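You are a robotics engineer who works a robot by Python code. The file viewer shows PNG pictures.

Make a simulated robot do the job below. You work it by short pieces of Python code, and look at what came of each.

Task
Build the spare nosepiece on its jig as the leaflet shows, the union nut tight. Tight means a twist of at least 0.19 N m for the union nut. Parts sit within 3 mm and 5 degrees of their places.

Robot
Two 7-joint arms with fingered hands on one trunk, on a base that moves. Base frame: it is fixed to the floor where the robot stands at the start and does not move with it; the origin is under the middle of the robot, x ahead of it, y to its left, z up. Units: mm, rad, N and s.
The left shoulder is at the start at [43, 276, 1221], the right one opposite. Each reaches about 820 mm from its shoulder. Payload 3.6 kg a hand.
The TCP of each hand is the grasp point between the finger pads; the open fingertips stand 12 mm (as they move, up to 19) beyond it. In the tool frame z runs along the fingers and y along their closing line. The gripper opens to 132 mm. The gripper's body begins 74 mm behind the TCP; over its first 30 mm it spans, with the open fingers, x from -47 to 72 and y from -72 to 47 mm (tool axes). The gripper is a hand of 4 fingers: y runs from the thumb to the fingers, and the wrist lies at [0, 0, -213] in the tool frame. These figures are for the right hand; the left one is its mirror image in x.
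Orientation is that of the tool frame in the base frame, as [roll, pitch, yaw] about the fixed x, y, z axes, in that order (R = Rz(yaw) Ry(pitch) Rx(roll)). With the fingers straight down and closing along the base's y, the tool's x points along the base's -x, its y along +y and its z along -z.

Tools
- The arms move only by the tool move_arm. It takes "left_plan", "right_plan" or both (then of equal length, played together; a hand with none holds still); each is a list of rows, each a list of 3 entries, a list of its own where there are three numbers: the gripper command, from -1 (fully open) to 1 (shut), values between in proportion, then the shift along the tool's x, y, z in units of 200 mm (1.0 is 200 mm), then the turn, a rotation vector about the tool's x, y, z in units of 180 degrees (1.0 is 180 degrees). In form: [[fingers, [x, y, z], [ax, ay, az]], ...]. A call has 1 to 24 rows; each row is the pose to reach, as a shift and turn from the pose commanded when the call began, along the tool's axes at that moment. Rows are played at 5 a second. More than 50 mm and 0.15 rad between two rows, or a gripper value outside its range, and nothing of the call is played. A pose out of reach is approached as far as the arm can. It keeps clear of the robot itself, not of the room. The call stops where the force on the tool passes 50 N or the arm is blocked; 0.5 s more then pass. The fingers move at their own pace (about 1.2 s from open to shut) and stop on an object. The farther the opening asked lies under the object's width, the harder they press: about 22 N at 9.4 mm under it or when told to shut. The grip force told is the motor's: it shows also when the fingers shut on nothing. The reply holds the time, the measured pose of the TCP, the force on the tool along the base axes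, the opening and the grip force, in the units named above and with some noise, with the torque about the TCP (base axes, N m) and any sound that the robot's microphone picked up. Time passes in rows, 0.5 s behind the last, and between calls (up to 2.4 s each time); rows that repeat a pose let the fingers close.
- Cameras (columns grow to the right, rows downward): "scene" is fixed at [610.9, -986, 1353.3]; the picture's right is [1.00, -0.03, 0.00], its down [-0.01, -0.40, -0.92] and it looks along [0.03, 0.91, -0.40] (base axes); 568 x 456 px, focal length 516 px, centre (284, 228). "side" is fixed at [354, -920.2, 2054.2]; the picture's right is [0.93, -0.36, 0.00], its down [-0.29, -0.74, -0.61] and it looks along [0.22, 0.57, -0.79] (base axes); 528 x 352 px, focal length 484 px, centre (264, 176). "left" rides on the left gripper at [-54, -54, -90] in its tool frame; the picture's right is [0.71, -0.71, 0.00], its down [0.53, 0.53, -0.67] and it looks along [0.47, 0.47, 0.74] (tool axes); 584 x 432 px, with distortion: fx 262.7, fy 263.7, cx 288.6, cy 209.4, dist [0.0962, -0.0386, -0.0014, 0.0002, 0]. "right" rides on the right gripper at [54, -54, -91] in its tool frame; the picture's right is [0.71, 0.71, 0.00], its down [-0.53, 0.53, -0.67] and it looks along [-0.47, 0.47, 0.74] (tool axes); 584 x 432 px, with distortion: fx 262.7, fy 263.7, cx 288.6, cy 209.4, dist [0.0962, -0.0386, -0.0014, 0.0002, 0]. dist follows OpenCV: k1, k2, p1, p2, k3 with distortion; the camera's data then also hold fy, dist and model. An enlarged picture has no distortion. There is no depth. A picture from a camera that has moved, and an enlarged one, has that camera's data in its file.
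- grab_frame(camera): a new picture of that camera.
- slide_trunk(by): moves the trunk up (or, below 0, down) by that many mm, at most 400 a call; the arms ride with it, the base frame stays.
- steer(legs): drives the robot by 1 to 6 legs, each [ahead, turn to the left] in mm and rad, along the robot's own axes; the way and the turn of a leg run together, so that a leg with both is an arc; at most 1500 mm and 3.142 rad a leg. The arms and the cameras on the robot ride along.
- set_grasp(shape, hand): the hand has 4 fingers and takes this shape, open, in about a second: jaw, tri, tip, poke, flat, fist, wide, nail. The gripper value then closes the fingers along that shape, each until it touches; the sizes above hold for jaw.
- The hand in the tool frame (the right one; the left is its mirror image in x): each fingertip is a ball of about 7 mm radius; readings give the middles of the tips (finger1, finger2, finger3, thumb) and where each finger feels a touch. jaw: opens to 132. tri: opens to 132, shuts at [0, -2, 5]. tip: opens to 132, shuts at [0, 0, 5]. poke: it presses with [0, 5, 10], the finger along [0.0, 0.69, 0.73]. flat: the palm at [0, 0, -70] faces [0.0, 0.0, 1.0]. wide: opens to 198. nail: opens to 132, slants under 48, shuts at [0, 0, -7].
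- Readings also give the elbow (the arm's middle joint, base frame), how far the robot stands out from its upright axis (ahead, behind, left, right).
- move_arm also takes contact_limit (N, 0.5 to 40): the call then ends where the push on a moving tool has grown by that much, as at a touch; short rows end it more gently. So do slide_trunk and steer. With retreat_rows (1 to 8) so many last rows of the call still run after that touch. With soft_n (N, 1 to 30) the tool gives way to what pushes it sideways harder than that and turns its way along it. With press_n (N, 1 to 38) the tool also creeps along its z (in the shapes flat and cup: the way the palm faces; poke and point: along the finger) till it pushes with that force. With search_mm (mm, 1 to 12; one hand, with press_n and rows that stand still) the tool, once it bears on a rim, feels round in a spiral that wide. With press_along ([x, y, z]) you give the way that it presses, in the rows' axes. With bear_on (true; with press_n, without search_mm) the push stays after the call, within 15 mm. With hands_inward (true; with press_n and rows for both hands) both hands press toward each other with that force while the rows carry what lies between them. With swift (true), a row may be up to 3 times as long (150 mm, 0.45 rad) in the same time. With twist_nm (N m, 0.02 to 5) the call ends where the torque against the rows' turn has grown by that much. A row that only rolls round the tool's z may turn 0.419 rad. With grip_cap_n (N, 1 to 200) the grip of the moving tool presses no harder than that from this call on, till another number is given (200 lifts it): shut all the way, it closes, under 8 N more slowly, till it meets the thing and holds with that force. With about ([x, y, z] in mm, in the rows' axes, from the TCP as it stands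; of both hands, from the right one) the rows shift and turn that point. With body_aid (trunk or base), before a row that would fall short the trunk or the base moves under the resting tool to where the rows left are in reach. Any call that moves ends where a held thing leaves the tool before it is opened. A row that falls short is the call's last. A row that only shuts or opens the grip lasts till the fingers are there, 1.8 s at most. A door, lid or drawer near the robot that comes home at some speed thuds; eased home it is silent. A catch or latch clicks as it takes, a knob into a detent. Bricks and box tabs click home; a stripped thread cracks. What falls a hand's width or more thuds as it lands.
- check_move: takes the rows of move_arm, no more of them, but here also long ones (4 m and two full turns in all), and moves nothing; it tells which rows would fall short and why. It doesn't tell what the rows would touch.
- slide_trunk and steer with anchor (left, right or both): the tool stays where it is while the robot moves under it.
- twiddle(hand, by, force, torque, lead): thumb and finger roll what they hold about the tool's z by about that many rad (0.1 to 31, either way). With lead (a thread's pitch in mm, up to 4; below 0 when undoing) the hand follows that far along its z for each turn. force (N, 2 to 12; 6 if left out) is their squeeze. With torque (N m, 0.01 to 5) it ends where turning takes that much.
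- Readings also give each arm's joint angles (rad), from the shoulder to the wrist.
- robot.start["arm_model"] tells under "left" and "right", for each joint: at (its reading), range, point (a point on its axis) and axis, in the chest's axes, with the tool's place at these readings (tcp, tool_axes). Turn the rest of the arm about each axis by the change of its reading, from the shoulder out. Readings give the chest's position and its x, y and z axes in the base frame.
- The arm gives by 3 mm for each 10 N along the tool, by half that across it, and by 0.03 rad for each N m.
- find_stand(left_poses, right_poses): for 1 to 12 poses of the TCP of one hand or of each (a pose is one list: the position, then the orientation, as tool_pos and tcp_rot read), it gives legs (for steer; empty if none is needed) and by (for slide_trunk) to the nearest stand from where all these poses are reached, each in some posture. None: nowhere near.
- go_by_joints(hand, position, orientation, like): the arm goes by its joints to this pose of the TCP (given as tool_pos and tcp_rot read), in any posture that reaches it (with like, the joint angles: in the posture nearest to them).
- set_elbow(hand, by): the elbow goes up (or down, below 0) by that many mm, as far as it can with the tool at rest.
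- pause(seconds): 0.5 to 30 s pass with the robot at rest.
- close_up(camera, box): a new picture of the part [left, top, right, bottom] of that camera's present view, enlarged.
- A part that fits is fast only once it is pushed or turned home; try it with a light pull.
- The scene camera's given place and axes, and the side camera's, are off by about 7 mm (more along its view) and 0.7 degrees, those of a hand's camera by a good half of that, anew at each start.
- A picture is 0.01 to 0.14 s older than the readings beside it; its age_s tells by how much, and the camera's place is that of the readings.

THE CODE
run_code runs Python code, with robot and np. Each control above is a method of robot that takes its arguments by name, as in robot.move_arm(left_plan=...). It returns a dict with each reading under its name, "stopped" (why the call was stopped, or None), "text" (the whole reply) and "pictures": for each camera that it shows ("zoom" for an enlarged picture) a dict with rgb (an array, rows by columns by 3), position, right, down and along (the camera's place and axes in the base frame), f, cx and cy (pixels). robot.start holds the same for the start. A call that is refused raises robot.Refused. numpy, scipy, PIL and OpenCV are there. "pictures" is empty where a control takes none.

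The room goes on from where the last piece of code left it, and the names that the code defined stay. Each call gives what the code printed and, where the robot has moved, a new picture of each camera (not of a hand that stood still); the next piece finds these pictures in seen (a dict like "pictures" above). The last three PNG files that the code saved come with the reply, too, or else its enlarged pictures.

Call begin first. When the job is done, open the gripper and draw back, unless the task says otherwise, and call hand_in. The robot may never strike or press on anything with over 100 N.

Request:
begin()

```text
The code runs in /workdir/runs/start0.
time: 0.0
left_tool_pos: [413.1, 73.7, 1155.0]
left_tcp_rot: [3.14, 0.0, -3.141]
left_contact_force: [0.3, -0.1, 0.4]
left_torque: [0.01, -0.01, 0.02]
left_grip_width: 131.9
left_grasp_force: 0.1
left_shape: jaw
left_fingertips: [[-73.0, 0.2, 4.8], [0.4, 72.8, 5.2], [73.6, 0.3, 4.5], [-0.2, -73.4, 3.9]]
left_joint angles: [1.737, 0.679, -1.101, 1.672, -1.3, 1.777, -0.166]
left_elbow: [338.1, 345.4, 1300.0]
right_tool_pos: [405.5, -396.7, 1182.2]
right_tcp_rot: [-3.141, -0.002, 3.141]
right_contact_force: [0.1, -0.5, 0.1]
right_torque: [0.01, 0.02, 0.01]
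right_grip_width: 131.9
right_grasp_force: 0.1
right_shape: jaw
right_fingertips: [[72.4, -0.1, 4.6], [0.1, 71.7, 5.1], [-72.0, 0.6, 5.1], [0.7, -73.4, 4.9]]
right_joint angles: [1.257, 1.426, -0.66, 1.784, -1.316, 2.011, 2.302]
right_elbow: [192.3, -550.1, 1270.5]
trunk travel left (down, up): [-475.0, 201.0]
robot x, y, heading: [2.0, -1.7, -0.004]
stands out: [494.0, 250.0, 406.0, 616.0]
chest position: [5.0, -0.4, 1197.7]
chest axes: [[0.9999, 0.0, -0.0157], [0.0, 1.0, 0.0], [0.0157, 0.0, 0.9999]]
at 0 s; pictures: scene, right, left, side
```

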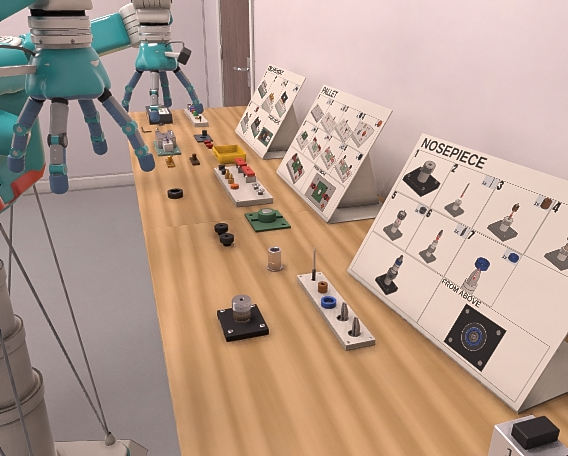

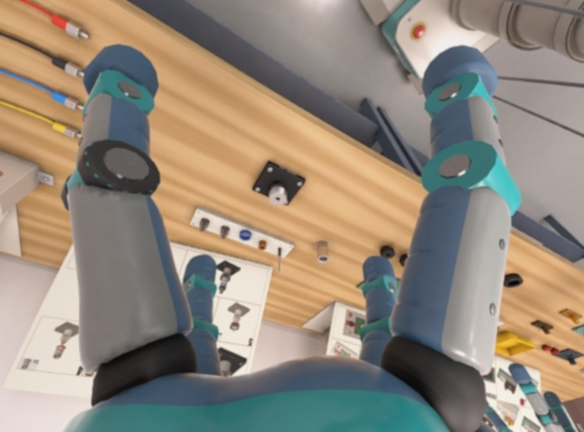

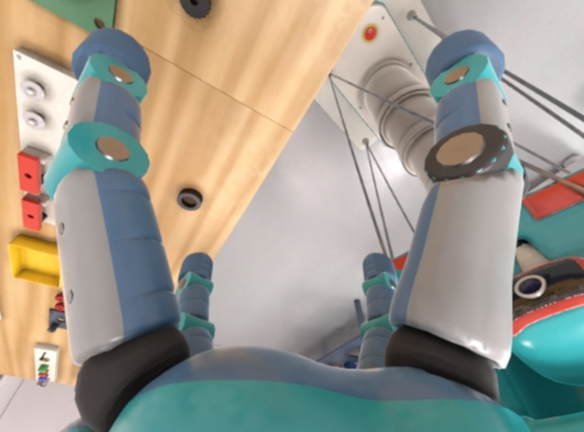

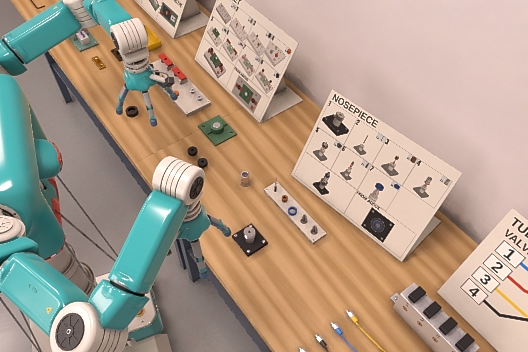

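```python
from PIL import Image
import numpy as np
def cu(cam, box, name):
    r = robot.close_up(camera=cam, box=box)
    p = r['pictures']['zoom']
    Image.fromarray(p['rgb']).save(name)
    print(name, p['rgb'].shape, {k:v for k,v in p.items() if k!='rgb'})
    return p
a=cu('side',[285,80,465,260],'a.png')
b=cu('scene',[380,130,568,300],'b.png')
c=cu('scene',[200,230,400,370],'c.png')
print(robot.start.keys())
print(robot.start['arm_model'])
```

```text
a.png (352, 528, 3) {'position': array([ 354. , -920.2, 2054.2]), 'right': array([ 0.9325, -0.3613,  0.    ]), 'down': array([-0.2855, -0.7369, -0.6127]), 'along': array([ 0.2214,  0.5714, -0.7903]), 'f': 945.6, 'cx': 46.9, 'cy': 187.7, 'age_s': 0.037}
b.png (456, 568, 3) {'position': array([ 610.9, -986. , 1353.3]), 'right': array([ 0.9996, -0.029 ,  0.    ]), 'down': array([-0.0117, -0.403 , -0.9151]), 'along': array([ 0.0265,  0.9147, -0.4032]), 'f': 1383.5, 'cx': -193.8, 'cy': 262.9, 'age_s': 0.035}
c.png (456, 568, 3) {'position': array([ 610.9, -986. , 1353.3]), 'right': array([ 0.9996, -0.029 ,  0.    ]), 'down': array([-0.0117, -0.403 , -0.9151]), 'along': array([ 0.0265,  0.9147, -0.4032]), 'f': 1464.8, 'cx': 238.6, 'cy': 23.5, 'age_s': 0.035}
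dict_keys(['stopped', 'text', 'time', 'left_tool_pos', 'left_tcp_rot', 'left_contact_force', 'left_torque', 'left_grip_width', 'left_grasp_force', 'left_shape', 'left_fingertips', 'left_joint angles', 'left_elbow', 'right_tool_pos', 'right_tcp_rot', 'right_contact_force', 'right_torque', 'right_grip_width', 'right_grasp_force', 'right_shape', 'right_fingertips', 'right_joint angles', 'right_elbow', 'trunk travel left (down, up)', 'robot x, y, heading', 'stands out', 'chest position', 'chest axes', 'pictures', 'arm_model'])
{'left': {'at': [1.7359, 0.67823, -1.1013, 1.67133, -1.30044, 1.7764, -0.16511], 'range': [[-1.15192, 2.96706], [-0.40143, 2.56563], [-2.56563, 2.56563], [0.03491, 2.51327], [-2.86234, 2.86234], [-2.00713, 2.00713], [-3.00197, 3.00197]], 'point': [[18.9, 214.6, 1.5], [38.7, 275.7, 23.9], [124.5, 304.5, 47.8], [332.0, 344.3, 110.5], [373.8, 261.5, 137.6], [404.5, 72.4, 178.0], [405.5, 72.4, 123.0]], 'axis': [[0.0003, -0.9554, -0.2955], [-0.1651, -0.2915, 0.9422], [-0.9165, -0.3077, -0.2558], [0.3121, -0.1498, -0.9382], [-0.157, 0.9658, -0.2065], [0.9863, 0.1641, 0.0172], [-0.0174, -0.0005, 0.9999]], 'slides': [False, False, False, False, False, False, False], 'tcp': [408.2, 72.5, -34.8], 'tool_axes': [[-0.9999, 0.0003, -0.0174], [0.0003, 1.0, 0.0005], [0.0174, 0.0005, -0.9999]]}, 'right': {'at': [1.25611, 1.42593, -0.65991, 1.7832, -1.31563, 2.01114, 2.30157], 'range': [[-1.15192, 2.96706], [-0.40143, 2.56563], [-2.56563, 2.56563], [0.03491, 2.51327], [-2.86234, 2.86234], [-2.00713, 2.00713], [-3.00197, 3.00197]], 'point': [[18.9, -214.5, 1.5], [38.0, -278.5, 14.8], [76.3, -362.9, 27.9], [188.1, -547.5, 72.4], [266.0, -514.9, 119.5], [396.5, -396.6, 205.0], [397.4, -396.6, 150.0]], 'axis': [[-0.0003, -0.9553, 0.2956], [-0.3086, -0.281, -0.9087], [0.4091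, -0.9017, 0.14], [-0.4892, -0.0872, 0.8678], [0.6667, 0.604, 0.4366], [-0.6675, 0.7445, -0.0106], [0.0156, -0.0002, -0.9999]], 'slides': [False, False, False, False, False, False, False], 'tcp': [399.9, -396.6, -7.9], 'tool_axes': [[-0.9999, -0.0002, -0.0156], [-0.0002, 1.0, -0.0002], [0.0156, -0.0002, -0.9999]]}}
at 0 s; pictures: a.png, b.png, c.png
```

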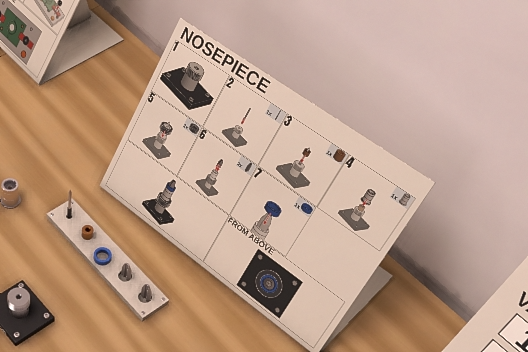

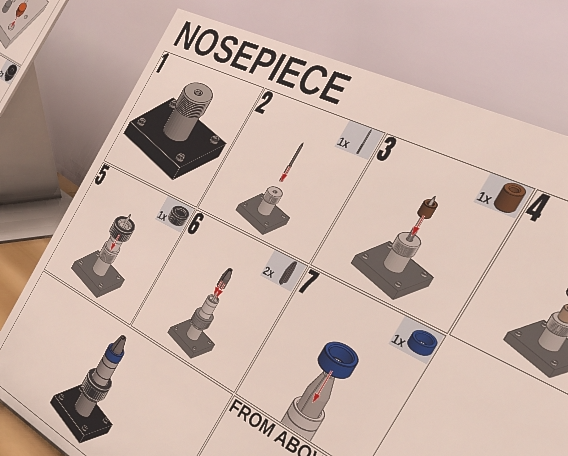

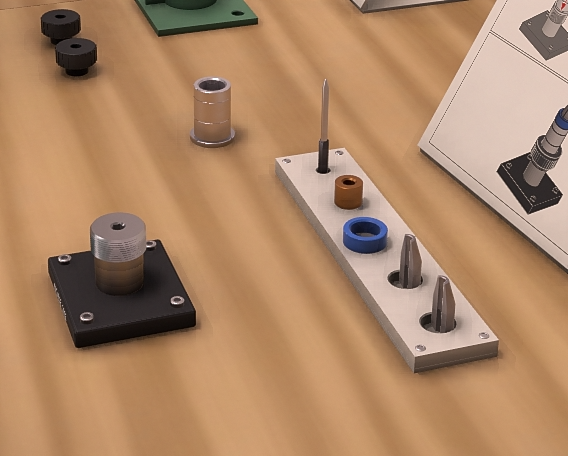

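```python
a=cu('scene',[395,140,485,212],'a.png')
b=cu('scene',[478,160,568,242],'b.png')
c=cu('scene',[380,185,470,265],'c.png')
```

```text
a.png (456, 568, 3) {'position': array([ 610.9, -986. , 1353.3]), 'right': array([ 0.9996, -0.029 ,  0.    ]), 'down': array([-0.0117, -0.403 , -0.9151]), 'along': array([ 0.0265,  0.9147, -0.4032]), 'f': 3255.0, 'cx': -700.5, 'cy': 556.2, 'age_s': 0.035}
b.png (456, 568, 3) {'position': array([ 610.9, -986. , 1353.3]), 'right': array([ 0.9996, -0.029 ,  0.    ]), 'down': array([-0.0117, -0.403 , -0.9151]), 'along': array([ 0.0265,  0.9147, -0.4032]), 'f': 2868.2, 'cx': -1011.3, 'cy': 378.1, 'age_s': 0.035}
c.png (456, 568, 3) {'position': array([ 610.9, -986. , 1353.3]), 'right': array([ 0.9996, -0.029 ,  0.    ]), 'down': array([-0.0117, -0.403 , -0.9151]), 'along': array([ 0.0265,  0.9147, -0.4032]), 'f': 2939.9, 'cx': -519.7, 'cy': 245.1, 'age_s': 0.035}
at 0 s; pictures: a.png, b.png, c.png
```

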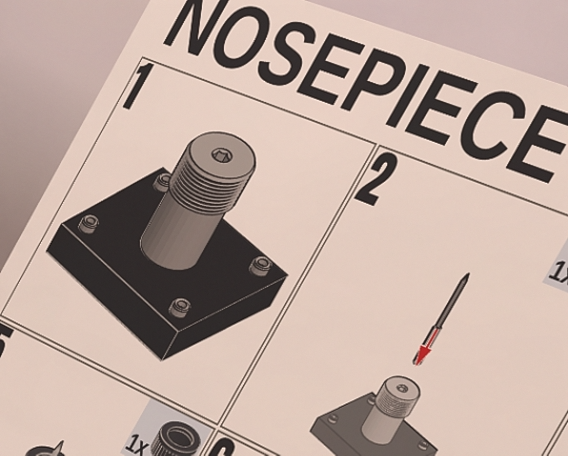

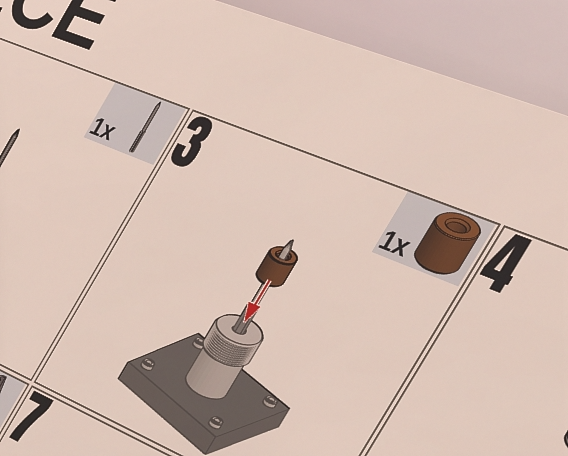

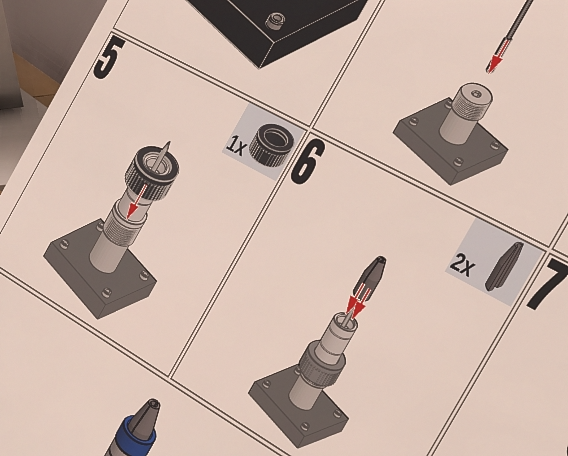

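```python
a=cu('scene',[355,235,445,310],'a.png')
b=cu('scene',[440,230,540,310],'b.png')
c=cu('side',[375,145,460,215],'c.png')
```

```text
a.png (456, 568, 3) {'position': array([ 610.9, -986. , 1353.3]), 'right': array([ 0.9996, -0.029 ,  0.    ]), 'down': array([-0.0117, -0.403 , -0.9151]), 'along': array([ 0.0265,  0.9147, -0.4032]), 'f': 3135.8, 'cx': -421.3, 'cy': -42.6, 'age_s': 0.035}
b.png (456, 568, 3) {'position': array([ 610.9, -986. , 1353.3]), 'right': array([ 0.9996, -0.029 ,  0.    ]), 'down': array([-0.0117, -0.403 , -0.9151]), 'along': array([ 0.0265,  0.9147, -0.4032]), 'f': 2929.5, 'cx': -886.1, 'cy': -10.6, 'age_s': 0.035}
c.png (352, 528, 3) {'position': array([ 354. , -920.2, 2054.2]), 'right': array([ 0.9325, -0.3613,  0.    ]), 'down': array([-0.2855, -0.7369, -0.6127]), 'along': array([ 0.2214,  0.5714, -0.7903]), 'f': 2431.6, 'cx': -507.9, 'cy': 155.9, 'age_s': 0.037}
at 0 s; pictures: a.png, b.png, c.png
```

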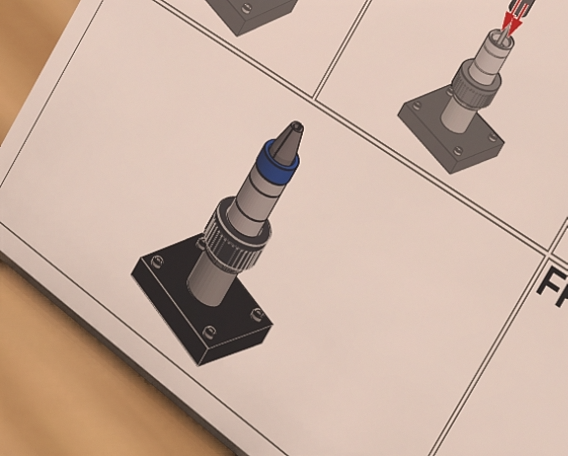

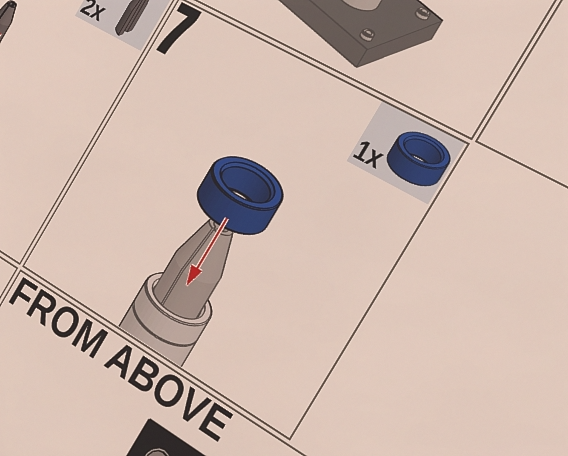

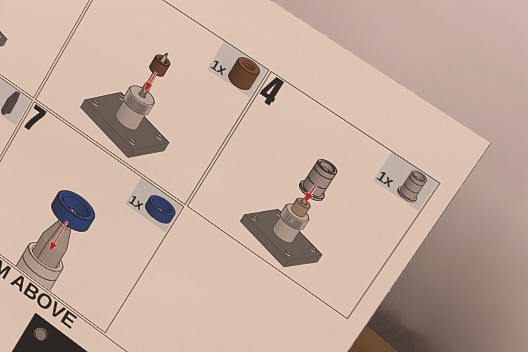

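```python
a=cu('scene',[145,170,215,225],'a.png')
b=cu('left',[150,165,230,230],'b.png')
c=cu('scene',[425,290,525,380],'c.png')
```

```text
a.png (456, 568, 3) {'position': array([ 610.9, -986. , 1353.3]), 'right': array([ 0.9996, -0.029 ,  0.    ]), 'down': array([-0.0117, -0.403 , -0.9151]), 'along': array([ 0.0265,  0.9147, -0.4032]), 'f': 4185.1, 'cx': 1127.9, 'cy': 475.5, 'age_s': 0.035}
b.png (436, 584, 3) {'position': array([ 466.6,   19.4, 1243.9]), 'right': array([-7.071e-01, -7.071e-01, -7.000e-04]), 'down': array([-0.5268,  0.5263,  0.6675]), 'along': array([-0.4716,  0.4723, -0.7446]), 'f': 1781.5, 'cx': 948.3, 'cy': 297.4, 'age_s': 0.023}
c.png (456, 568, 3) {'position': array([ 610.9, -986. , 1353.3]), 'right': array([ 0.9996, -0.029 ,  0.    ]), 'down': array([-0.0117, -0.403 , -0.9151]), 'along': array([ 0.0265,  0.9147, -0.4032]), 'f': 2613.2, 'cx': -683.7, 'cy': -314.1, 'age_s': 0.035}
at 0 s; pictures: a.png, b.png, c.png
```

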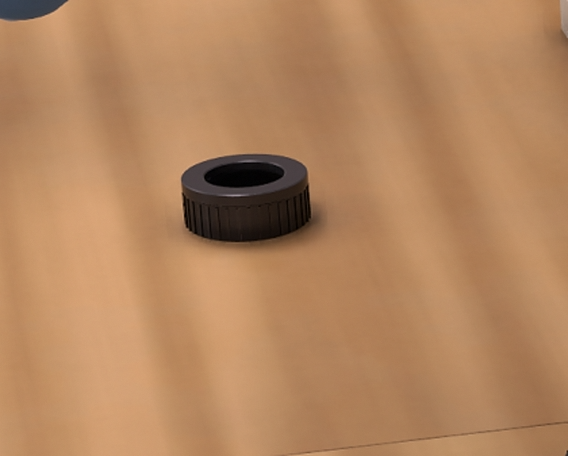

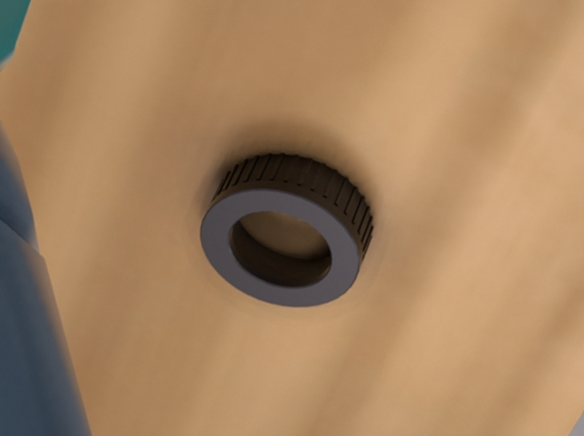

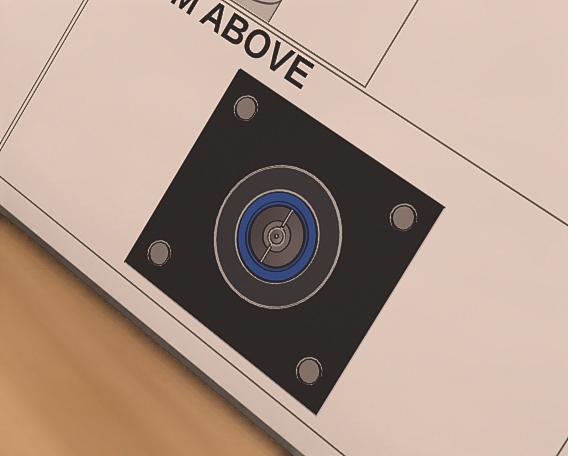

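```python
a=cu('scene',[290,238,380,312],'a.png')
b=cu('scene',[305,285,385,352],'b.png')
c=cu('scene',[205,280,285,345],'c.png')
```

```text
a.png (456, 568, 3) {'position': array([ 610.9, -986. , 1353.3]), 'right': array([ 0.9996, -0.029 ,  0.    ]), 'down': array([-0.0117, -0.403 , -0.9151]), 'along': array([ 0.0265,  0.9147, -0.4032]), 'f': 3178.2, 'cx': -30.3, 'cy': -61.6, 'age_s': 0.035}
b.png (456, 568, 3) {'position': array([ 610.9, -986. , 1353.3]), 'right': array([ 0.9996, -0.029 ,  0.    ]), 'down': array([-0.0117, -0.403 , -0.9151]), 'along': array([ 0.0265,  0.9147, -0.4032]), 'f': 3510.3, 'cx': -131.2, 'cy': -387.9, 'age_s': 0.035}
c.png (456, 568, 3) {'position': array([ 610.9, -986. , 1353.3]), 'right': array([ 0.9996, -0.029 ,  0.    ]), 'down': array([-0.0117, -0.403 , -0.9151]), 'along': array([ 0.0265,  0.9147, -0.4032]), 'f': 3618.3, 'cx': 557.6, 'cy': -364.8, 'age_s': 0.035}
at 0 s; pictures: a.png, b.png, c.png
```

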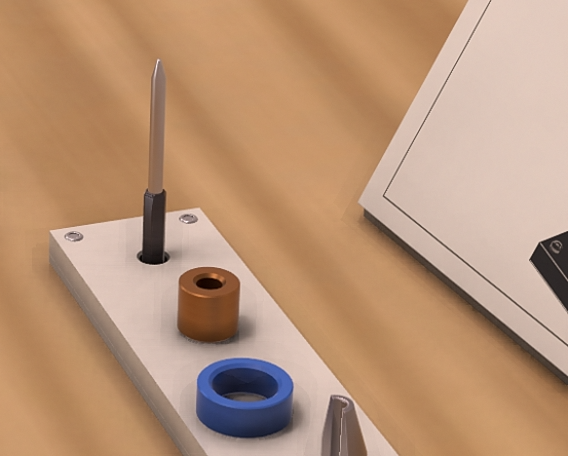

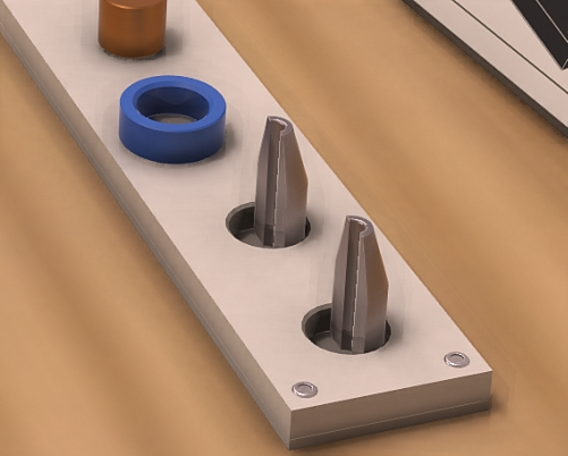

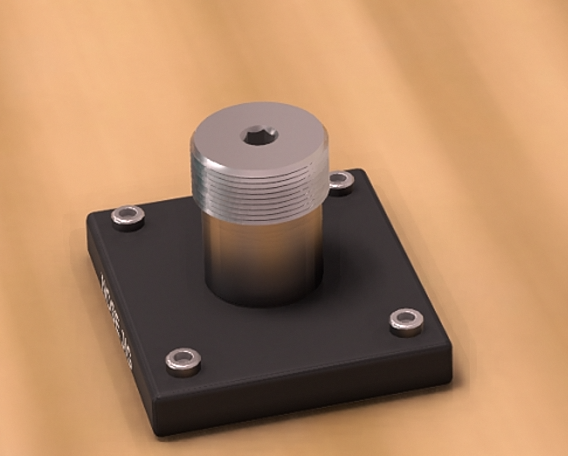

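```python
import cv2, json
from scipy.spatial.transform import Rotation as Rot
np.set_printoptions(precision=2, suppress=True, linewidth=160)
P0=robot.start['pictures']
for k,p in P0.items(): print(k,{a:b for a,b in p.items() if a!='rgb'})
def ray(p,u,v):
    if 'dist' in p and p['dist'] is not None:
        K=np.array([[p['f'],0,p['cx']],[0,p.get('fy',p['f']),p['cy']],[0,0,1]],float)
        xy=cv2.undistortPoints(np.array([[[u,v]]],float),K,np.array(p['dist'],float))[0,0]
    else:
        xy=np.array([(u-p['cx'])/p['f'],(v-p['cy'])/p['f']])
    d=xy[0]*np.array(p['right'])+xy[1]*np.array(p['down'])+np.array(p['along'])
    return np.array(p['position'],float), d/np.linalg.norm(d)
def tri(rs):
    A=np.zeros((3,3));b=np.zeros(3)
    for o,d in rs:
        M=np.eye(3)-np.outer(d,d);A+=M;b+=M@o
    X=np.linalg.solve(A,b)
    return X,[float(np.linalg.norm(np.cross(X-o,d))) for o,d in rs]
def onz(r,z):
    o,d=r; return o+d*(z-o[2])/d[2]
S,D,Rr,L=P0['scene'],P0['side'],P0['right'],P0['left']
for n,s,d,r in [('jig top',(241.5,299),(250.5,230),(279,198)),('sleeve top',(274.8,249.5),(244.5,174),(323,258)),('ring',(328.5,300),(292.5,210.5),(245,236)),('bush',(323,284),(285,197),(262,245)),('needle tip',(314.5,247.5),(275.5,177.5),(279.5,271)),('jaw1',(344.5,303),(304,214),(226,236)),('jaw2',(356.5,316.5),(314,225),(204,229))]:
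    print(n,tri([ray(S,*s),ray(D,*d),ray(Rr,*r)]))
print('nut',tri([ray(S,175.3,191.3),ray(D,132,109),ray(L,190,200)]))
```

```text
scene {'position': array([ 610.9, -986. , 1353.3]), 'right': array([ 1.  , -0.03,  0.  ]), 'down': array([-0.01, -0.4 , -0.92]), 'along': array([ 0.03,  0.91, -0.4 ]), 'f': 515.8, 'cx': 284.0, 'cy': 228.0, 'age_s': 0.035}
right {'position': array([ 349.7, -450.6, 1274. ]), 'right': array([-0.71,  0.71,  0.  ]), 'down': array([0.53, 0.53, 0.67]), 'along': array([ 0.47,  0.47, -0.75]), 'f': 262.7, 'cx': 288.6, 'cy': 209.4, 'fy': 263.7, 'dist': array([ 0.1 , -0.04, -0.  ,  0.  ,  0.  ]), 'model': 'radial', 'age_s': 0.023}
left {'position': array([ 466.6,   19.4, 1243.9]), 'right': array([-0.71, -0.71, -0.  ]), 'down': array([-0.53,  0.53,  0.67]), 'along': array([-0.47,  0.47, -0.74]), 'f': 262.7, 'cx': 288.6, 'cy': 209.4, 'fy': 263.7, 'dist': array([ 0.1 , -0.04, -0.  ,  0.  ,  0.  ]), 'model': 'radial', 'age_s': 0.023}
side {'position': array([ 354. , -920.2, 2054.2]), 'right': array([ 0.93, -0.36,  0.  ]), 'down': array([-0.29, -0.74, -0.61]), 'along': array([ 0.22,  0.57, -0.79]), 'f': 483.6, 'cx': 264.0, 'cy': 176.0, 'age_s': 0.037}
jig top (array([ 568.32, -255.87,  910.24]), [7.496240673585646, 3.428191190242821, 4.613320225649785])
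sleeve top (array([623.12, -65.99, 907.5 ]), [6.742218181481106, 2.5537715866947543, 5.369231231530781])
ring (array([ 712.95, -220.87,  883.48]), [5.0434273424363365, 0.9346898148403492, 5.326076823604666])
bush (array([ 708.31, -174.27,  887.55]), [4.736665081265627, 2.3686628400888354, 2.5047403161546375])
needle tip (array([ 694.09, -133.06,  941.13]), [4.156728903898803, 0.8841532485487413, 3.406670011491085])
jaw1 (array([ 735.04, -251.7 ,  893.9 ]), [2.8292446117460393, 1.1182497465133516, 1.7539540186845684])
jaw2 (array([ 746.62, -296.85,  896.42]), [1.7682594316481768, 0.6307760086860917, 1.6245248177457647])
nut (array([362.66, 368.62, 871.91]), [13.065312651375493, 4.116891091573008, 11.04193643868564])
at 0 s; pictures: none, as the robot has not moved
```

```python
ST={'last':robot.start,'grip':{'left':-1.0,'right':-1.0}}
def upd(r):
    if 'right_tool_pos' in r: ST['last']=r
    return r
def pose(h,r=None):
    r=r or ST['last']
    return np.array(r[h+'_tool_pos'],float), Rot.from_euler('xyz',r[h+'_tcp_rot']).as_matrix()
RD=np.diag([-1.,1,-1])
def Rdown(yaw_deg): return Rot.from_euler('z',yaw_deg,degrees=True).as_matrix()@RD
def yawof(R): 
    y=R[:,1]; return np.degrees(np.arctan2(-y[0],y[1]))
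def rows_to(h,p,R=None,g=None,step=40,astep=0.13,hold=0):
    p0,R0=pose(h)
    if R is None: R=R0
    if g is None: g=ST['grip'][h]
    d=R0.T@(np.array(p,float)-p0); w=Rot.from_matrix(R0.T@R).as_rotvec()
    n=int(max(1,np.ceil(np.linalg.norm(d)/step),np.ceil(np.linalg.norm(w)/astep)))
    rows=[[float(g),(d*(i+1)/n/200).tolist(),(w*(i+1)/n/np.pi).tolist()] for i in range(n)]
    return rows+[rows[-1]]*hold
def show(r,h='right'):
    p,R=pose(h,r)
    print(f"t={r['time']} stop={r['stopped']} p={p} yaw={yawof(R):.1f} z={np.round(R[:,2],3).tolist()} F={r[h+'_contact_force']} T={r[h+'_torque']} w={r[h+'_grip_width']} gf={r[h+'_grasp_force']}")
def goto(h,p,R=None,g=None,step=40,astep=0.13,hold=0,quiet=False,**kw):
    if g is not None: ST['grip'][h]=g
    if R is None: R=pose(h)[1]
    for it in range(6):
        rows=rows_to(h,p,R,g,step,astep,hold)
        more=len(rows)>24
        r=upd(robot.move_arm(**{h+'_plan':rows[:24]},**kw))
        if r['stopped'] or not more: break
    if not quiet: show(r,h)
    return r
def eul(R): return Rot.from_matrix(R).as_euler('xyz').tolist()
def chk(h,p,R):
    rows=rows_to(h,p,R,step=1e4,astep=10)
    return robot.check_move(**{h+'_plan':rows})['text']
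for p in [(568,-256,1030),(746,-297,880),(694,-133,900),(623,-66,890),(746,-297,1000)]:
    for yaw in (0,107):
        print(p,yaw,chk('right',p,Rdown(yaw)))
print(chk('left',(362,368,870),Rdown(0)))
print(chk('left',(568,-256,1000),Rdown(0)))
```

```text
(568, -256, 1030) 0 every row is in reach
right fingertips at the last pose, as now bent (base frame): [[495.0, -256.0, 1026.0], [566.0, -184.0, 1026.0], [639.0, -256.0, 1027.0], [567.0, -329.0, 1026.0]]
(568, -256, 1030) 107 every row is in reach
right fingertips at the last pose, as now bent (base frame): [[588.0, -325.0, 1026.0], [498.0, -277.0, 1026.0], [545.0, -187.0, 1026.0], [636.0, -234.0, 1027.0]]
(746, -297, 880) 0 right hand would fall short: row 1 (row 1: the arm is stretched; short by 138.0 mm and 0.0 rad; no clear posture reaches the last pose from here; it does with the base 200.0 mm ahead and 0.0 to the left; with body_aid the robot looks for a place from which the rows are in reach)
right fingertips at the last pose, as now bent (base frame): [[673.0, -297.0, 877.0], [745.0, -225.0, 877.0], [817.0, -297.0, 877.0], [745.0, -370.0, 877.0]]
(746, -297, 880) 107 right hand would fall short: row 1 (row 1: the arm is stretched; short by 138.0 mm and 0.559 rad; no clear posture reaches the last pose from here; it does with the base 200.0 mm ahead and 0.0 to the left; with body_aid the robot looks for a place from which the rows are in reach)
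right fingertips at the last pose, as now bent (base frame): [[766.0, -365.0, 877.0], [676.0, -318.0, 877.0], [724.0, -228.0, 877.0], [815.0, -275.0, 877.0]]
(694, -133, 900) 0 right hand would fall short: row 1 (row 1: the arm is stretched; short by 93.0 mm and 0.0 rad; no clear posture reaches the last pose from here; it does with the base 100.0 mm ahead and 0.0 to the left and the trunk moved by -150.0; with body_aid the robot looks for a place from which the rows are in reach)
right fingertips at the last pose, as now bent (base frame): [[621.0, -133.0, 897.0], [693.0, -61.0, 897.0], [765.0, -133.0, 897.0], [693.0, -206.0, 897.0]]
(694, -133, 900) 107 right hand would fall short: row 1 (row 1: the arm is stretched; short by 93.0 mm and 0.349 rad; no clear posture reaches the last pose from here; it does with the base 100.0 mm ahead and 0.0 to the left and the trunk moved by -150.0; with body_aid the robot looks for a place from which the rows are in reach)
right fingertips at the last pose, as now bent (base frame): [[714.0, -202.0, 897.0], [624.0, -154.0, 897.0], [672.0, -64.0, 897.0], [762.0, -111.0, 897.0]]
(623, -66, 890) 0 right hand would fall short: row 1 (row 1: the arm is stretched; short by 31.0 mm and 0.0 rad; the last pose is in reach with the trunk moved by -150.0 mm; with body_aid the robot looks for a place from which the rows are in reach)
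right fingertips at the last pose, as now bent (base frame): [[550.0, -66.0, 886.0], [622.0, 6.0, 887.0], [694.0, -66.0, 887.0], [622.0, -139.0, 887.0]]
(623, -66, 890) 107 right hand would fall short: row 1 (row 1: the arm is stretched; short by 29.0 mm and 0.105 rad; the last pose is in reach with the trunk moved by -150.0 mm; with body_aid the robot looks for a place from which the rows are in reach)
right fingertips at the last pose, as now bent (base frame): [[643.0, -135.0, 887.0], [553.0, -87.0, 886.0], [601.0, 3.0, 887.0], [691.0, -44.0, 887.0]]
(746, -297, 1000) 0 right hand would fall short: row 1 (row 1: the arm is stretched; short by 121.0 mm and 0.0 rad; no clear posture reaches the last pose from here; it does with the base 200.0 mm ahead and 0.0 to the left; with body_aid the robot looks for a place from which the rows are in reach)
right fingertips at the last pose, as now bent (base frame): [[673.0, -297.0, 997.0], [745.0, -225.0, 997.0], [817.0, -297.0, 997.0], [745.0, -370.0, 997.0]]
(746, -297, 1000) 107 right hand would fall short: row 1 (row 1: the arm is stretched; short by 119.0 mm and 0.559 rad; no clear posture reaches the last pose from here; it does with the base 200.0 mm ahead and 0.0 to the left; with body_aid the robot looks for a place from which the rows are in reach)
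right fingertips at the last pose, as now bent (base frame): [[766.0, -365.0, 997.0], [676.0, -318.0, 997.0], [724.0, -228.0, 997.0], [814.0, -275.0, 997.0]]
every row is in reach
left fingertips at the last pose, as now bent (base frame): [[434.0, 366.0, 866.0], [362.0, 439.0, 866.0], [288.0, 367.0, 866.0], [361.0, 293.0, 866.0]]
left hand would fall short: row 1 (row 1: the arm would meet the robot's body; short by 201.0 mm and 0.0 rad; no clear posture reaches the last pose from here; with body_aid the robot looks for a place from which the rows are in reach)
left fingertips at the last pose, as now bent (base frame): [[640.0, -258.0, 997.0], [567.0, -185.0, 997.0], [494.0, -258.0, 997.0], [567.0, -331.0, 997.0]]
at 0 s; pictures: scene, side
```

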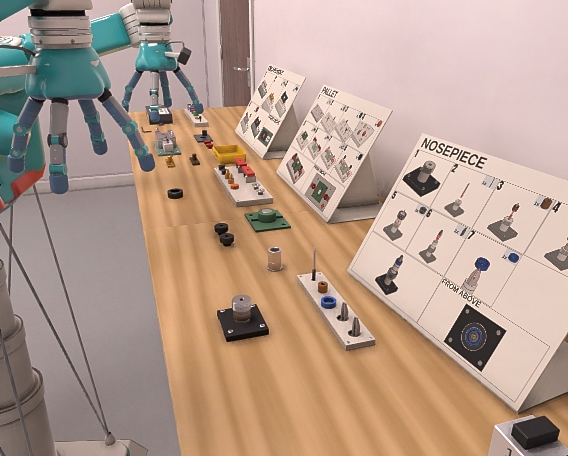

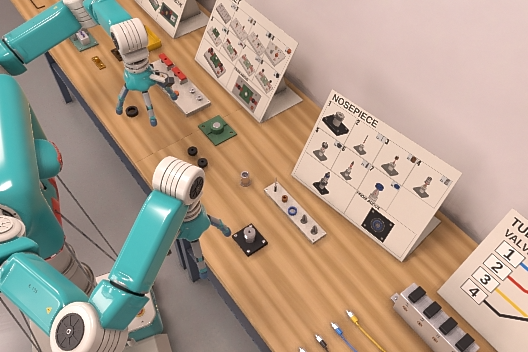

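```python
zt=858
for uv in [(178,455),(158,310),(143,226),(128,135)]: print('edge S',onz(ray(S,*uv),zt))
for uv in [(272,350),(190,240),(135,170),(60,75)]: print('edge D',onz(ray(D,*uv),zt))
print('leaflet corners', onz(ray(S,349,273),zt), onz(ray(S,519,413),zt), tri([ray(S,421,134),ray(D,332,90)]), onz(ray(D,461,172),1070))
print('leaflet corner tri', tri([ray(S,349,271),ray(D,291,175)]), tri([ray(S,519,410),ray(D,402,261)]))
a=cu('side',[0,100,300,352],'a.png')
b=cu('right',[260,0,584,240],'b.png')
c=cu('left',[200,0,584,380],'c.png')
```

```text
edge S [ 497.77 -529.19  858.  ]
edge S [ 412.72 -211.73  858.  ]
edge S [305.15 159.38 858.  ]
edge S [  41.77 1085.26  858.  ]
edge D [ 512.71 -564.82  858.  ]
edge D [ 410.18 -193.79  858.  ]
edge D [317.62 114.34 858.  ]
edge D [151.12 664.97 858.  ]
leaflet corners [766.19 -87.88 858.  ] [ 934.41 -473.41  858.  ] (array([ 900.65,  -31.23, 1124.14]), [3.422607924424888, 3.4226079244249417]) [1110.58 -380.85 1070.  ]
leaflet corner tri (array([767.41, -84.61, 861.07]), [0.9448375124117949, 0.9448375124118238]) (array([ 935.94, -469.41,  859.29]), [0.026787842238344097, 0.02678784223843377])
a.png (352, 528, 3) {'position': array([ 354. , -920.2, 2054.2]), 'right': array([ 0.93, -0.36,  0.  ]), 'down': array([-0.29, -0.74, -0.61]), 'along': array([ 0.22,  0.57, -0.79]), 'f': 675.4, 'cx': 368.8, 'cy': 106.2, 'age_s': 0.037}
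b.png (436, 584, 3) {'position': array([ 349.7, -450.6, 1274. ]), 'right': array([-0.71,  0.71,  0.  ]), 'down': array([0.53, 0.53, 0.67]), 'along': array([ 0.47,  0.47, -0.75]), 'f': 497.3, 'cx': 53.9, 'cy': 378.0, 'age_s': 0.023}
c.png (436, 584, 3) {'position': array([ 466.6,   19.4, 1243.9]), 'right': array([-0.71, -0.71, -0.  ]), 'down': array([-0.53,  0.53,  0.67]), 'along': array([-0.47,  0.47, -0.74]), 'f': 316.1, 'cx': 239.0, 'cy': 238.8, 'age_s': 0.023}
at 0 s; pictures: a.png, b.png, c.png
```

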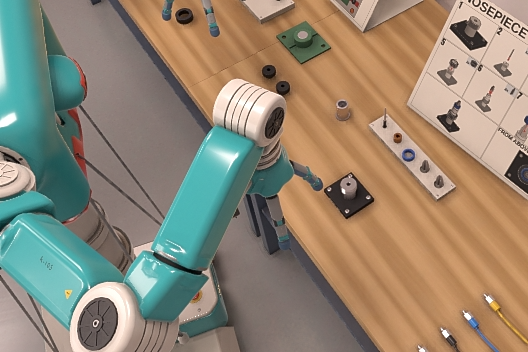

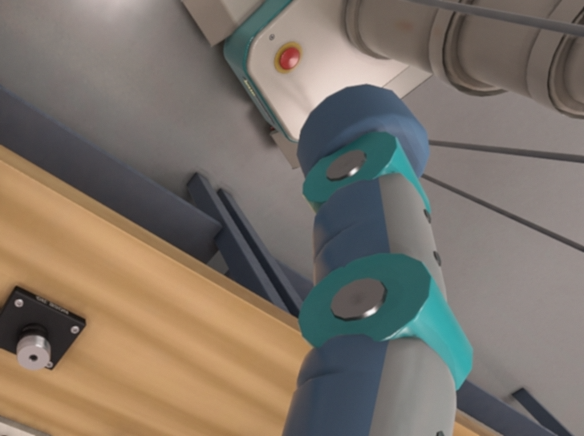

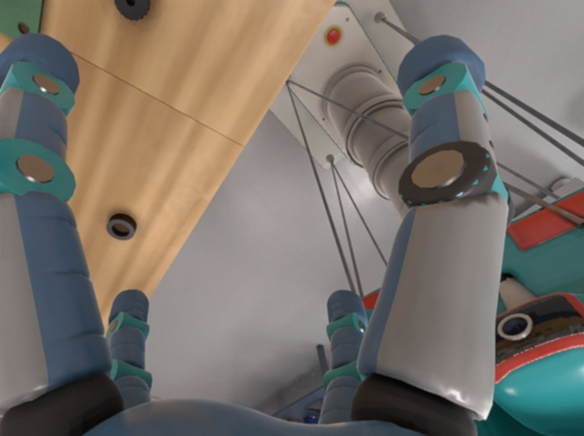

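```python
print('button',tri([ray(Rr,419,31),ray(L,370,33),ray(D,141,313)]))
print('rod foot',tri([ray(L,331,75),ray(S,110,438)]))
print('leg foot',onz(ray(b,195,176),0),onz(ray(b,225,190),0), onz(ray(a,272,255),0))
print('base corners',[onz(ray(b,*uv),z) for uv,z in [((225,50),200),((215,45),120),((298,168),120),((285,135),200)]])
nb=np.array([np.cos(np.radians(15.6)),np.sin(np.radians(15.6)),0]); tb=np.array([-nb[1],nb[0],0])
poses=[list(p)+eul(Rdown(y)) for p in [(568,-256,1050),(568,-256,910),(746,-297,880),(694,-133,900),(623,-66,890),(746,-297,1000)] for y in (16,106)]
print(robot.find_stand(right_poses=poses))
```

```text
button (array([168.96, -45.76, 224.12]), [11.177720658917794, 1.5006017288859697, 10.392468736302058])
rod foot (array([159.89, 112.42, 231.97]), [4.671165567558125, 4.671165567558263])
leg foot [420.93 123.78   0.  ] [386.73 208.03   0.  ] [409.17 102.88   0.  ]
base corners [array([ 241.52, -117.76,  200.  ]), array([ 242.75, -113.88,  120.  ]), array([239.42, 219.31, 120.  ]), array([234.78,  93.52, 200.  ])]
{'stopped': None, 'text': 'legs: [[150.0, 0.0], [0.0, 0.262]]\nby: -100.0', 'legs': [[150.0, 0.0], [0.0, 0.262]], 'by': -100.0, 'pictures': {}}
at 0 s; pictures: scene, side
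```

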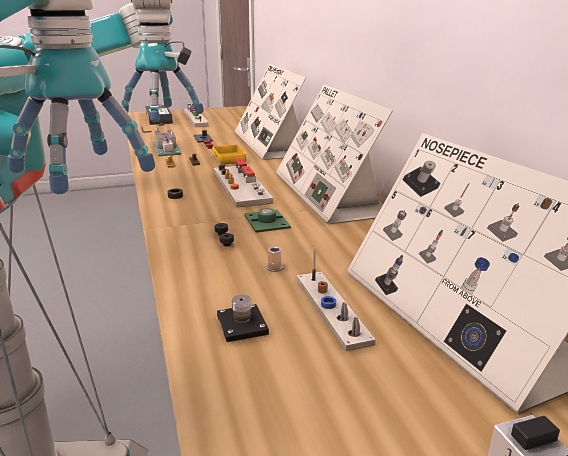

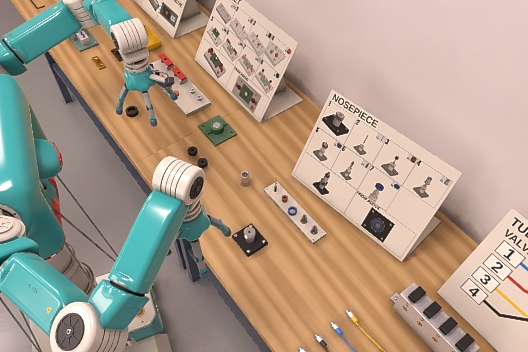

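```python
import datetime
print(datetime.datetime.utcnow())
def grip(h,g,n=1,**kw):
    ST['grip'][h]=g
    return upd(robot.move_arm(**{h+'_plan':[[float(g),[0,0,0],[0,0,0]]]*n},**kw))
for g in [-0.5,0,0.2,0.4,0.6,0.8,0.9,1.0,-1]:
    r=grip('right',g,2)
    print(g,r['right_grip_width'],r['right_grasp_force'],r['right_fingertips'])
print(r['text'])
r=upd(robot.set_grasp(shape='tip',hand='right'))
for g in [0,0.2,0.4,0.6,0.8,0.9,1.0,0.4]:
    r=grip('right',g,2)
    print(g,r['right_grip_width'],r['right_grasp_force'],r['right_fingertips'])
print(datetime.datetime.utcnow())
```

```text
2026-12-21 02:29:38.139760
-0.5 96.9 0.1 [[56.3, -0.5, 4.8], [0.9, 56.3, 5.2], [-56.3, -0.7, 5.2], [-0.4, -56.1, 4.9]]
0 65.8 0.2 [[39.7, 0.4, 4.7], [-0.2, 39.6, 4.6], [-38.8, -0.1, 4.8], [0.1, -39.6, 4.8]]
0.2 52.5 0.0 [[32.3, -0.7, 4.3], [0.0, 32.1, 4.6], [-32.7, 0.1, 5.1], [-0.5, -32.9, 4.9]]
0.4 38.9 0.0 [[26.2, -0.7, 4.3], [0.4, 26.0, 4.9], [-26.0, 0.1, 4.3], [-0.2, -25.8, 4.5]]
0.6 25.9 0.1 [[19.6, 0.1, 5.2], [0.2, 20.3, 4.7], [-19.4, 0.1, 4.7], [0.0, -17.8, 5.2]]
0.8 12.5 0.1 [[12.1, -0.7, 4.4], [0.5, 11.4, 5.3], [-11.4, -0.3, 4.9], [-0.4, -13.0, 4.8]]
0.9 6.6 0.0 [[9.3, -0.1, 5.0], [0.7, 10.8, 5.2], [-9.9, -0.2, 5.1], [0.2, -9.9, 5.5]]
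1.0 0.0 22.4 [[7.0, -0.4, 6.3], [-0.1, 5.0, 5.0], [-6.2, 0.2, 4.8], [0.2, -4.7, 5.1]]
-1 131.4 0.1 [[72.1, -0.5, 5.0], [0.2, 72.2, 6.4], [-72.8, 0.6, 5.5], [-0.7, -72.1, 5.0]]
time: 12.6
left_tool_pos: [412.8, 72.4, 1154.6]
left_tcp_rot: [3.14, 0.0, -3.141]
left_contact_force: [-0.2, 0.2, 0.1]
left_mean force: [-0.17, 0.01, 0.18]
left_torque: [-0.02, -0.03, -0.02]
left_grip_width: 131.9
left_grasp_force: 0.1
left_shape: jaw
left_fingertips: [[-73.0, 0.2, 4.8], [0.4, 72.8, 5.2], [73.6, 0.3, 4.5], [-0.2, -73.4, 3.9]]
left_joint angles: [1.735, 0.677, -1.101, 1.672, -1.3, 1.777, -0.166]
left_elbow: [338.1, 345.4, 1300.0]
right_tool_pos: [403.2, -396.9, 1182.8]
right_tcp_rot: [-3.141, -0.002, 3.141]
right_contact_force: [-0.3, -0.1, 0.1]
right_mean force: [-0.05, -0.04, -0.27]
right_torque: [0.0, 0.0, -0.02]
right_grip_width: 131.4
right_grasp_force: 0.1
right_shape: jaw
right_fingertips: [[72.1, -0.5, 5.0], [0.2, 72.2, 6.4], [-72.8, 0.6, 5.5], [-0.7, -72.1, 5.0]]
right_joint angles: [1.258, 1.428, -0.658, 1.785, -1.311, 2.014, 2.304]
right_elbow: [192.7, -549.8, 1268.4]
right joints allow a turn about the tool's z of: [0.698, -5.236]
trunk travel left (down, up): [-475.0, 201.0]
robot x, y, heading: [2.0, -1.7, -0.004]
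stands out: [493.0, 250.0, 406.0, 617.0]
chest position: [5.0, -0.4, 1197.7]
chest axes: [[0.9999, 0.0, -0.0157], [0.0, 1.0, 0.0], [0.0157, 0.0, 0.9999]]
0 65.3 0.1 [[94.9, -0.3, -8.5], [0.4, 38.6, 5.4], [-92.8, 0.0, -6.3], [-0.2, -38.6, 5.0]]
0.2 52.5 0.0 [[92.0, 0.0, -5.5], [0.0, 33.5, 5.2], [-96.0, 0.7, -9.1], [0.2, -33.3, 5.2]]
0.4 39.0 0.0 [[93.2, 0.2, -6.9], [-0.5, 24.1, 3.6], [-96.0, 0.7, -9.1], [0.0, -25.0, 4.6]]
0.6 24.1 0.1 [[94.5, -0.3, -8.2], [-0.1, 15.9, 4.8], [-94.2, -0.3, -6.5], [-0.5, -18.4, 4.5]]
0.8 12.6 0.0 [[91.8, 0.1, -6.2], [-0.5, 11.3, 5.1], [-96.0, -0.7, -9.2], [-0.1, -12.6, 4.4]]
0.9 7.8 0.1 [[95.6, -0.7, -8.9], [0.0, 8.4, 4.9], [-95.0, -0.2, -8.9], [-0.4, -10.3, 5.5]]
1.0 0.0 22.3 [[90.9, -0.4, -5.1], [0.1, 3.1, 4.0], [-91.2, 0.8, -5.0], [-0.3, -4.2, 4.2]]
0.4 39.3 0.1 [[96.4, -0.8, -8.3], [-0.2, 26.0, 5.5], [-95.2, -0.8, -7.6], [0.4, -25.8, 4.3]]
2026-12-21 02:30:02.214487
at 25 s; pictures: scene, right, side
```

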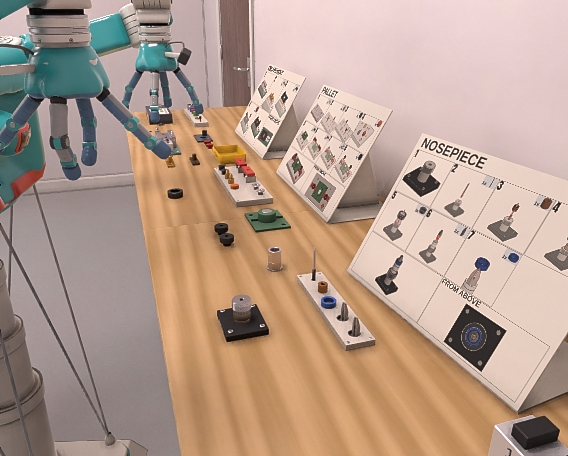

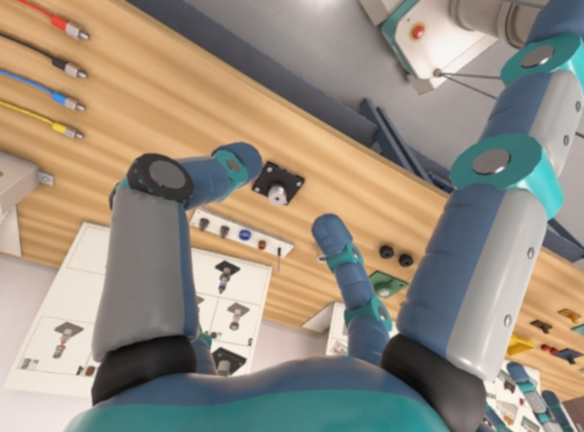

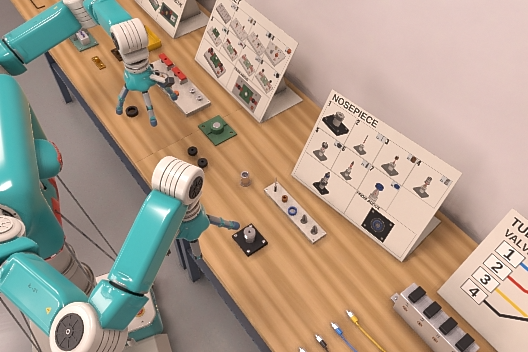

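```python
xs=[]
for i in range(8):
    r=upd(robot.pause(seconds=0.5)); xs.append(r['right_tool_pos']+r['left_tool_pos']+r['right_tcp_rot'][1:2]+r['robot x, y, heading'])
    f=robot.grab_frame(camera='right')['pictures']['right']; print(r['right_tool_pos'],r['right_tcp_rot'],f['position'],np.round(f['along'],4).tolist(), r['right_joint angles'])
print(np.array(xs)); print(np.std(xs,0))
print(chk('left',(362,368,1000),Rdown(0)))
r=goto('left',(362,368,1020),Rdown(0))
print(r['text'])
```

```text
[403.2, -396.9, 1182.7] [-3.141, -0.002, 3.141] [ 349.9 -449.7 1274.4] [0.4714, 0.4711, -0.7455] [1.258, 1.428, -0.658, 1.785, -1.311, 2.014, 2.304]
[403.2, -396.9, 1182.8] [-3.141, -0.002, 3.141] [ 349.9 -449.7 1274.5] [0.4714, 0.4711, -0.7455] [1.258, 1.428, -0.658, 1.785, -1.311, 2.014, 2.304]
[403.2, -396.9, 1182.7] [-3.141, -0.002, 3.141] [ 349.9 -449.7 1274.4] [0.4714, 0.4711, -0.7455] [1.258, 1.428, -0.658, 1.785, -1.311, 2.014, 2.304]
[403.2, -396.9, 1182.8] [-3.141, -0.002, 3.141] [ 349.9 -449.7 1274.5] [0.4714, 0.4711, -0.7455] [1.258, 1.428, -0.658, 1.785, -1.311, 2.014, 2.304]
[403.2, -396.9, 1182.8] [-3.141, -0.002, 3.141] [ 349.9 -449.7 1274.5] [0.4714, 0.4711, -0.7455] [1.258, 1.428, -0.658, 1.785, -1.311, 2.014, 2.304]
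[403.2, -396.9, 1182.7] [-3.141, -0.002, 3.141] [ 349.9 -449.7 1274.4] [0.4714, 0.4711, -0.7455] [1.258, 1.428, -0.658, 1.785, -1.311, 2.014, 2.304]
[403.2, -397.0, 1182.8] [-3.141, -0.002, 3.141] [ 349.9 -449.7 1274.5] [0.4714, 0.4711, -0.7455] [1.258, 1.428, -0.658, 1.785, -1.311, 2.014, 2.304]
[403.2, -396.9, 1182.7] [-3.141, -0.002, 3.141] [ 349.9 -449.7 1274.4] [0.4714, 0.4711, -0.7455] [1.258, 1.428, -0.658, 1.785, -1.311, 2.014, 2.304]
[[ 403.2 -396.9 1182.7  412.8   72.4 1154.6   -0.     2.    -1.7   -0. ]
 [ 403.2 -396.9 1182.8  412.8   72.4 1154.6   -0.     2.    -1.7   -0. ]
 [ 403.2 -396.9 1182.7  412.8   72.4 1154.6   -0.     2.    -1.7   -0. ]
 [ 403.2 -396.9 1182.8  412.8   72.4 1154.6   -0.     2.    -1.7   -0. ]
 [ 403.2 -396.9 1182.8  412.8   72.4 1154.6   -0.     2.    -1.7   -0. ]
 [ 403.2 -396.9 1182.7  412.8   72.4 1154.6   -0.     2.    -1.7   -0. ]
 [ 403.2 -397.  1182.8  412.8   72.4 1154.6   -0.     2.    -1.7   -0. ]
 [ 403.2 -396.9 1182.7  412.8   72.4 1154.6   -0.     2.    -1.7   -0. ]]
[0.   0.03 0.05 0.   0.   0.   0.   0.   0.   0.  ]
every row is in reach
left fingertips at the last pose, as now bent (base frame): [[435.0, 368.0, 996.0], [362.0, 441.0, 996.0], [289.0, 368.0, 996.0], [361.0, 295.0, 996.0]]
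t=31.1 stop=None p=[ 362.   367.7 1018.9] yaw=0.0 z=[-0.0, 0.002, -1.0] F=[-0.4, -0.1, 0.3] T=[0.0, 0.02, 0.01] w=131.9 gf=0.0
time: 31.1
left_tool_pos: [362.0, 367.7, 1018.9]
left_tcp_rot: [3.14, 0.0, -3.141]
left_contact_force: [-0.4, -0.1, 0.3]
left_torque: [0.0, 0.02, 0.01]
left_grip_width: 131.9
left_grasp_force: 0.0
left_shape: jaw
left_fingertips: [[-73.0, 0.2, 4.8], [0.4, 72.8, 5.2], [73.6, 0.3, 4.5], [-0.2, -73.4, 3.9]]
left_joint angles: [1.194, 1.581, -1.143, 2.169, -1.44, 1.443, -0.707]
left_elbow: [153.0, 566.5, 1267.9]
right_tool_pos: [402.9, -396.9, 1182.9]
right_tcp_rot: [-3.141, -0.002, 3.141]
right_contact_force: [-0.5, 0.0, 0.3]
right_torque: [0.05, 0.01, 0.01]
right_grip_width: 39.3
right_grasp_force: 0.1
right_shape: tip
right_fingertips: [[96.4, -0.8, -8.3], [-0.2, 26.0, 5.5], [-95.2, -0.8, -7.6], [0.4, -25.8, 4.3]]
right_joint angles: [1.258, 1.428, -0.658, 1.785, -1.311, 2.014, 2.304]
right_elbow: [192.7, -549.8, 1268.4]
left joints allow a turn about the tool's z of: [2.269, -3.665]
trunk travel left (down, up): [-475.0, 201.0]
robot x, y, heading: [2.0, -1.7, -0.004]
stands out: [508.0, 250.0, 639.0, 617.0]
chest position: [4.7, -0.5, 1197.6]
chest axes: [[0.9999, -0.0001, -0.0154], [0.0001, 1.0, 0.0001], [0.0154, -0.0001, 0.9999]]
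at 31 s; pictures: scene, left, side
```

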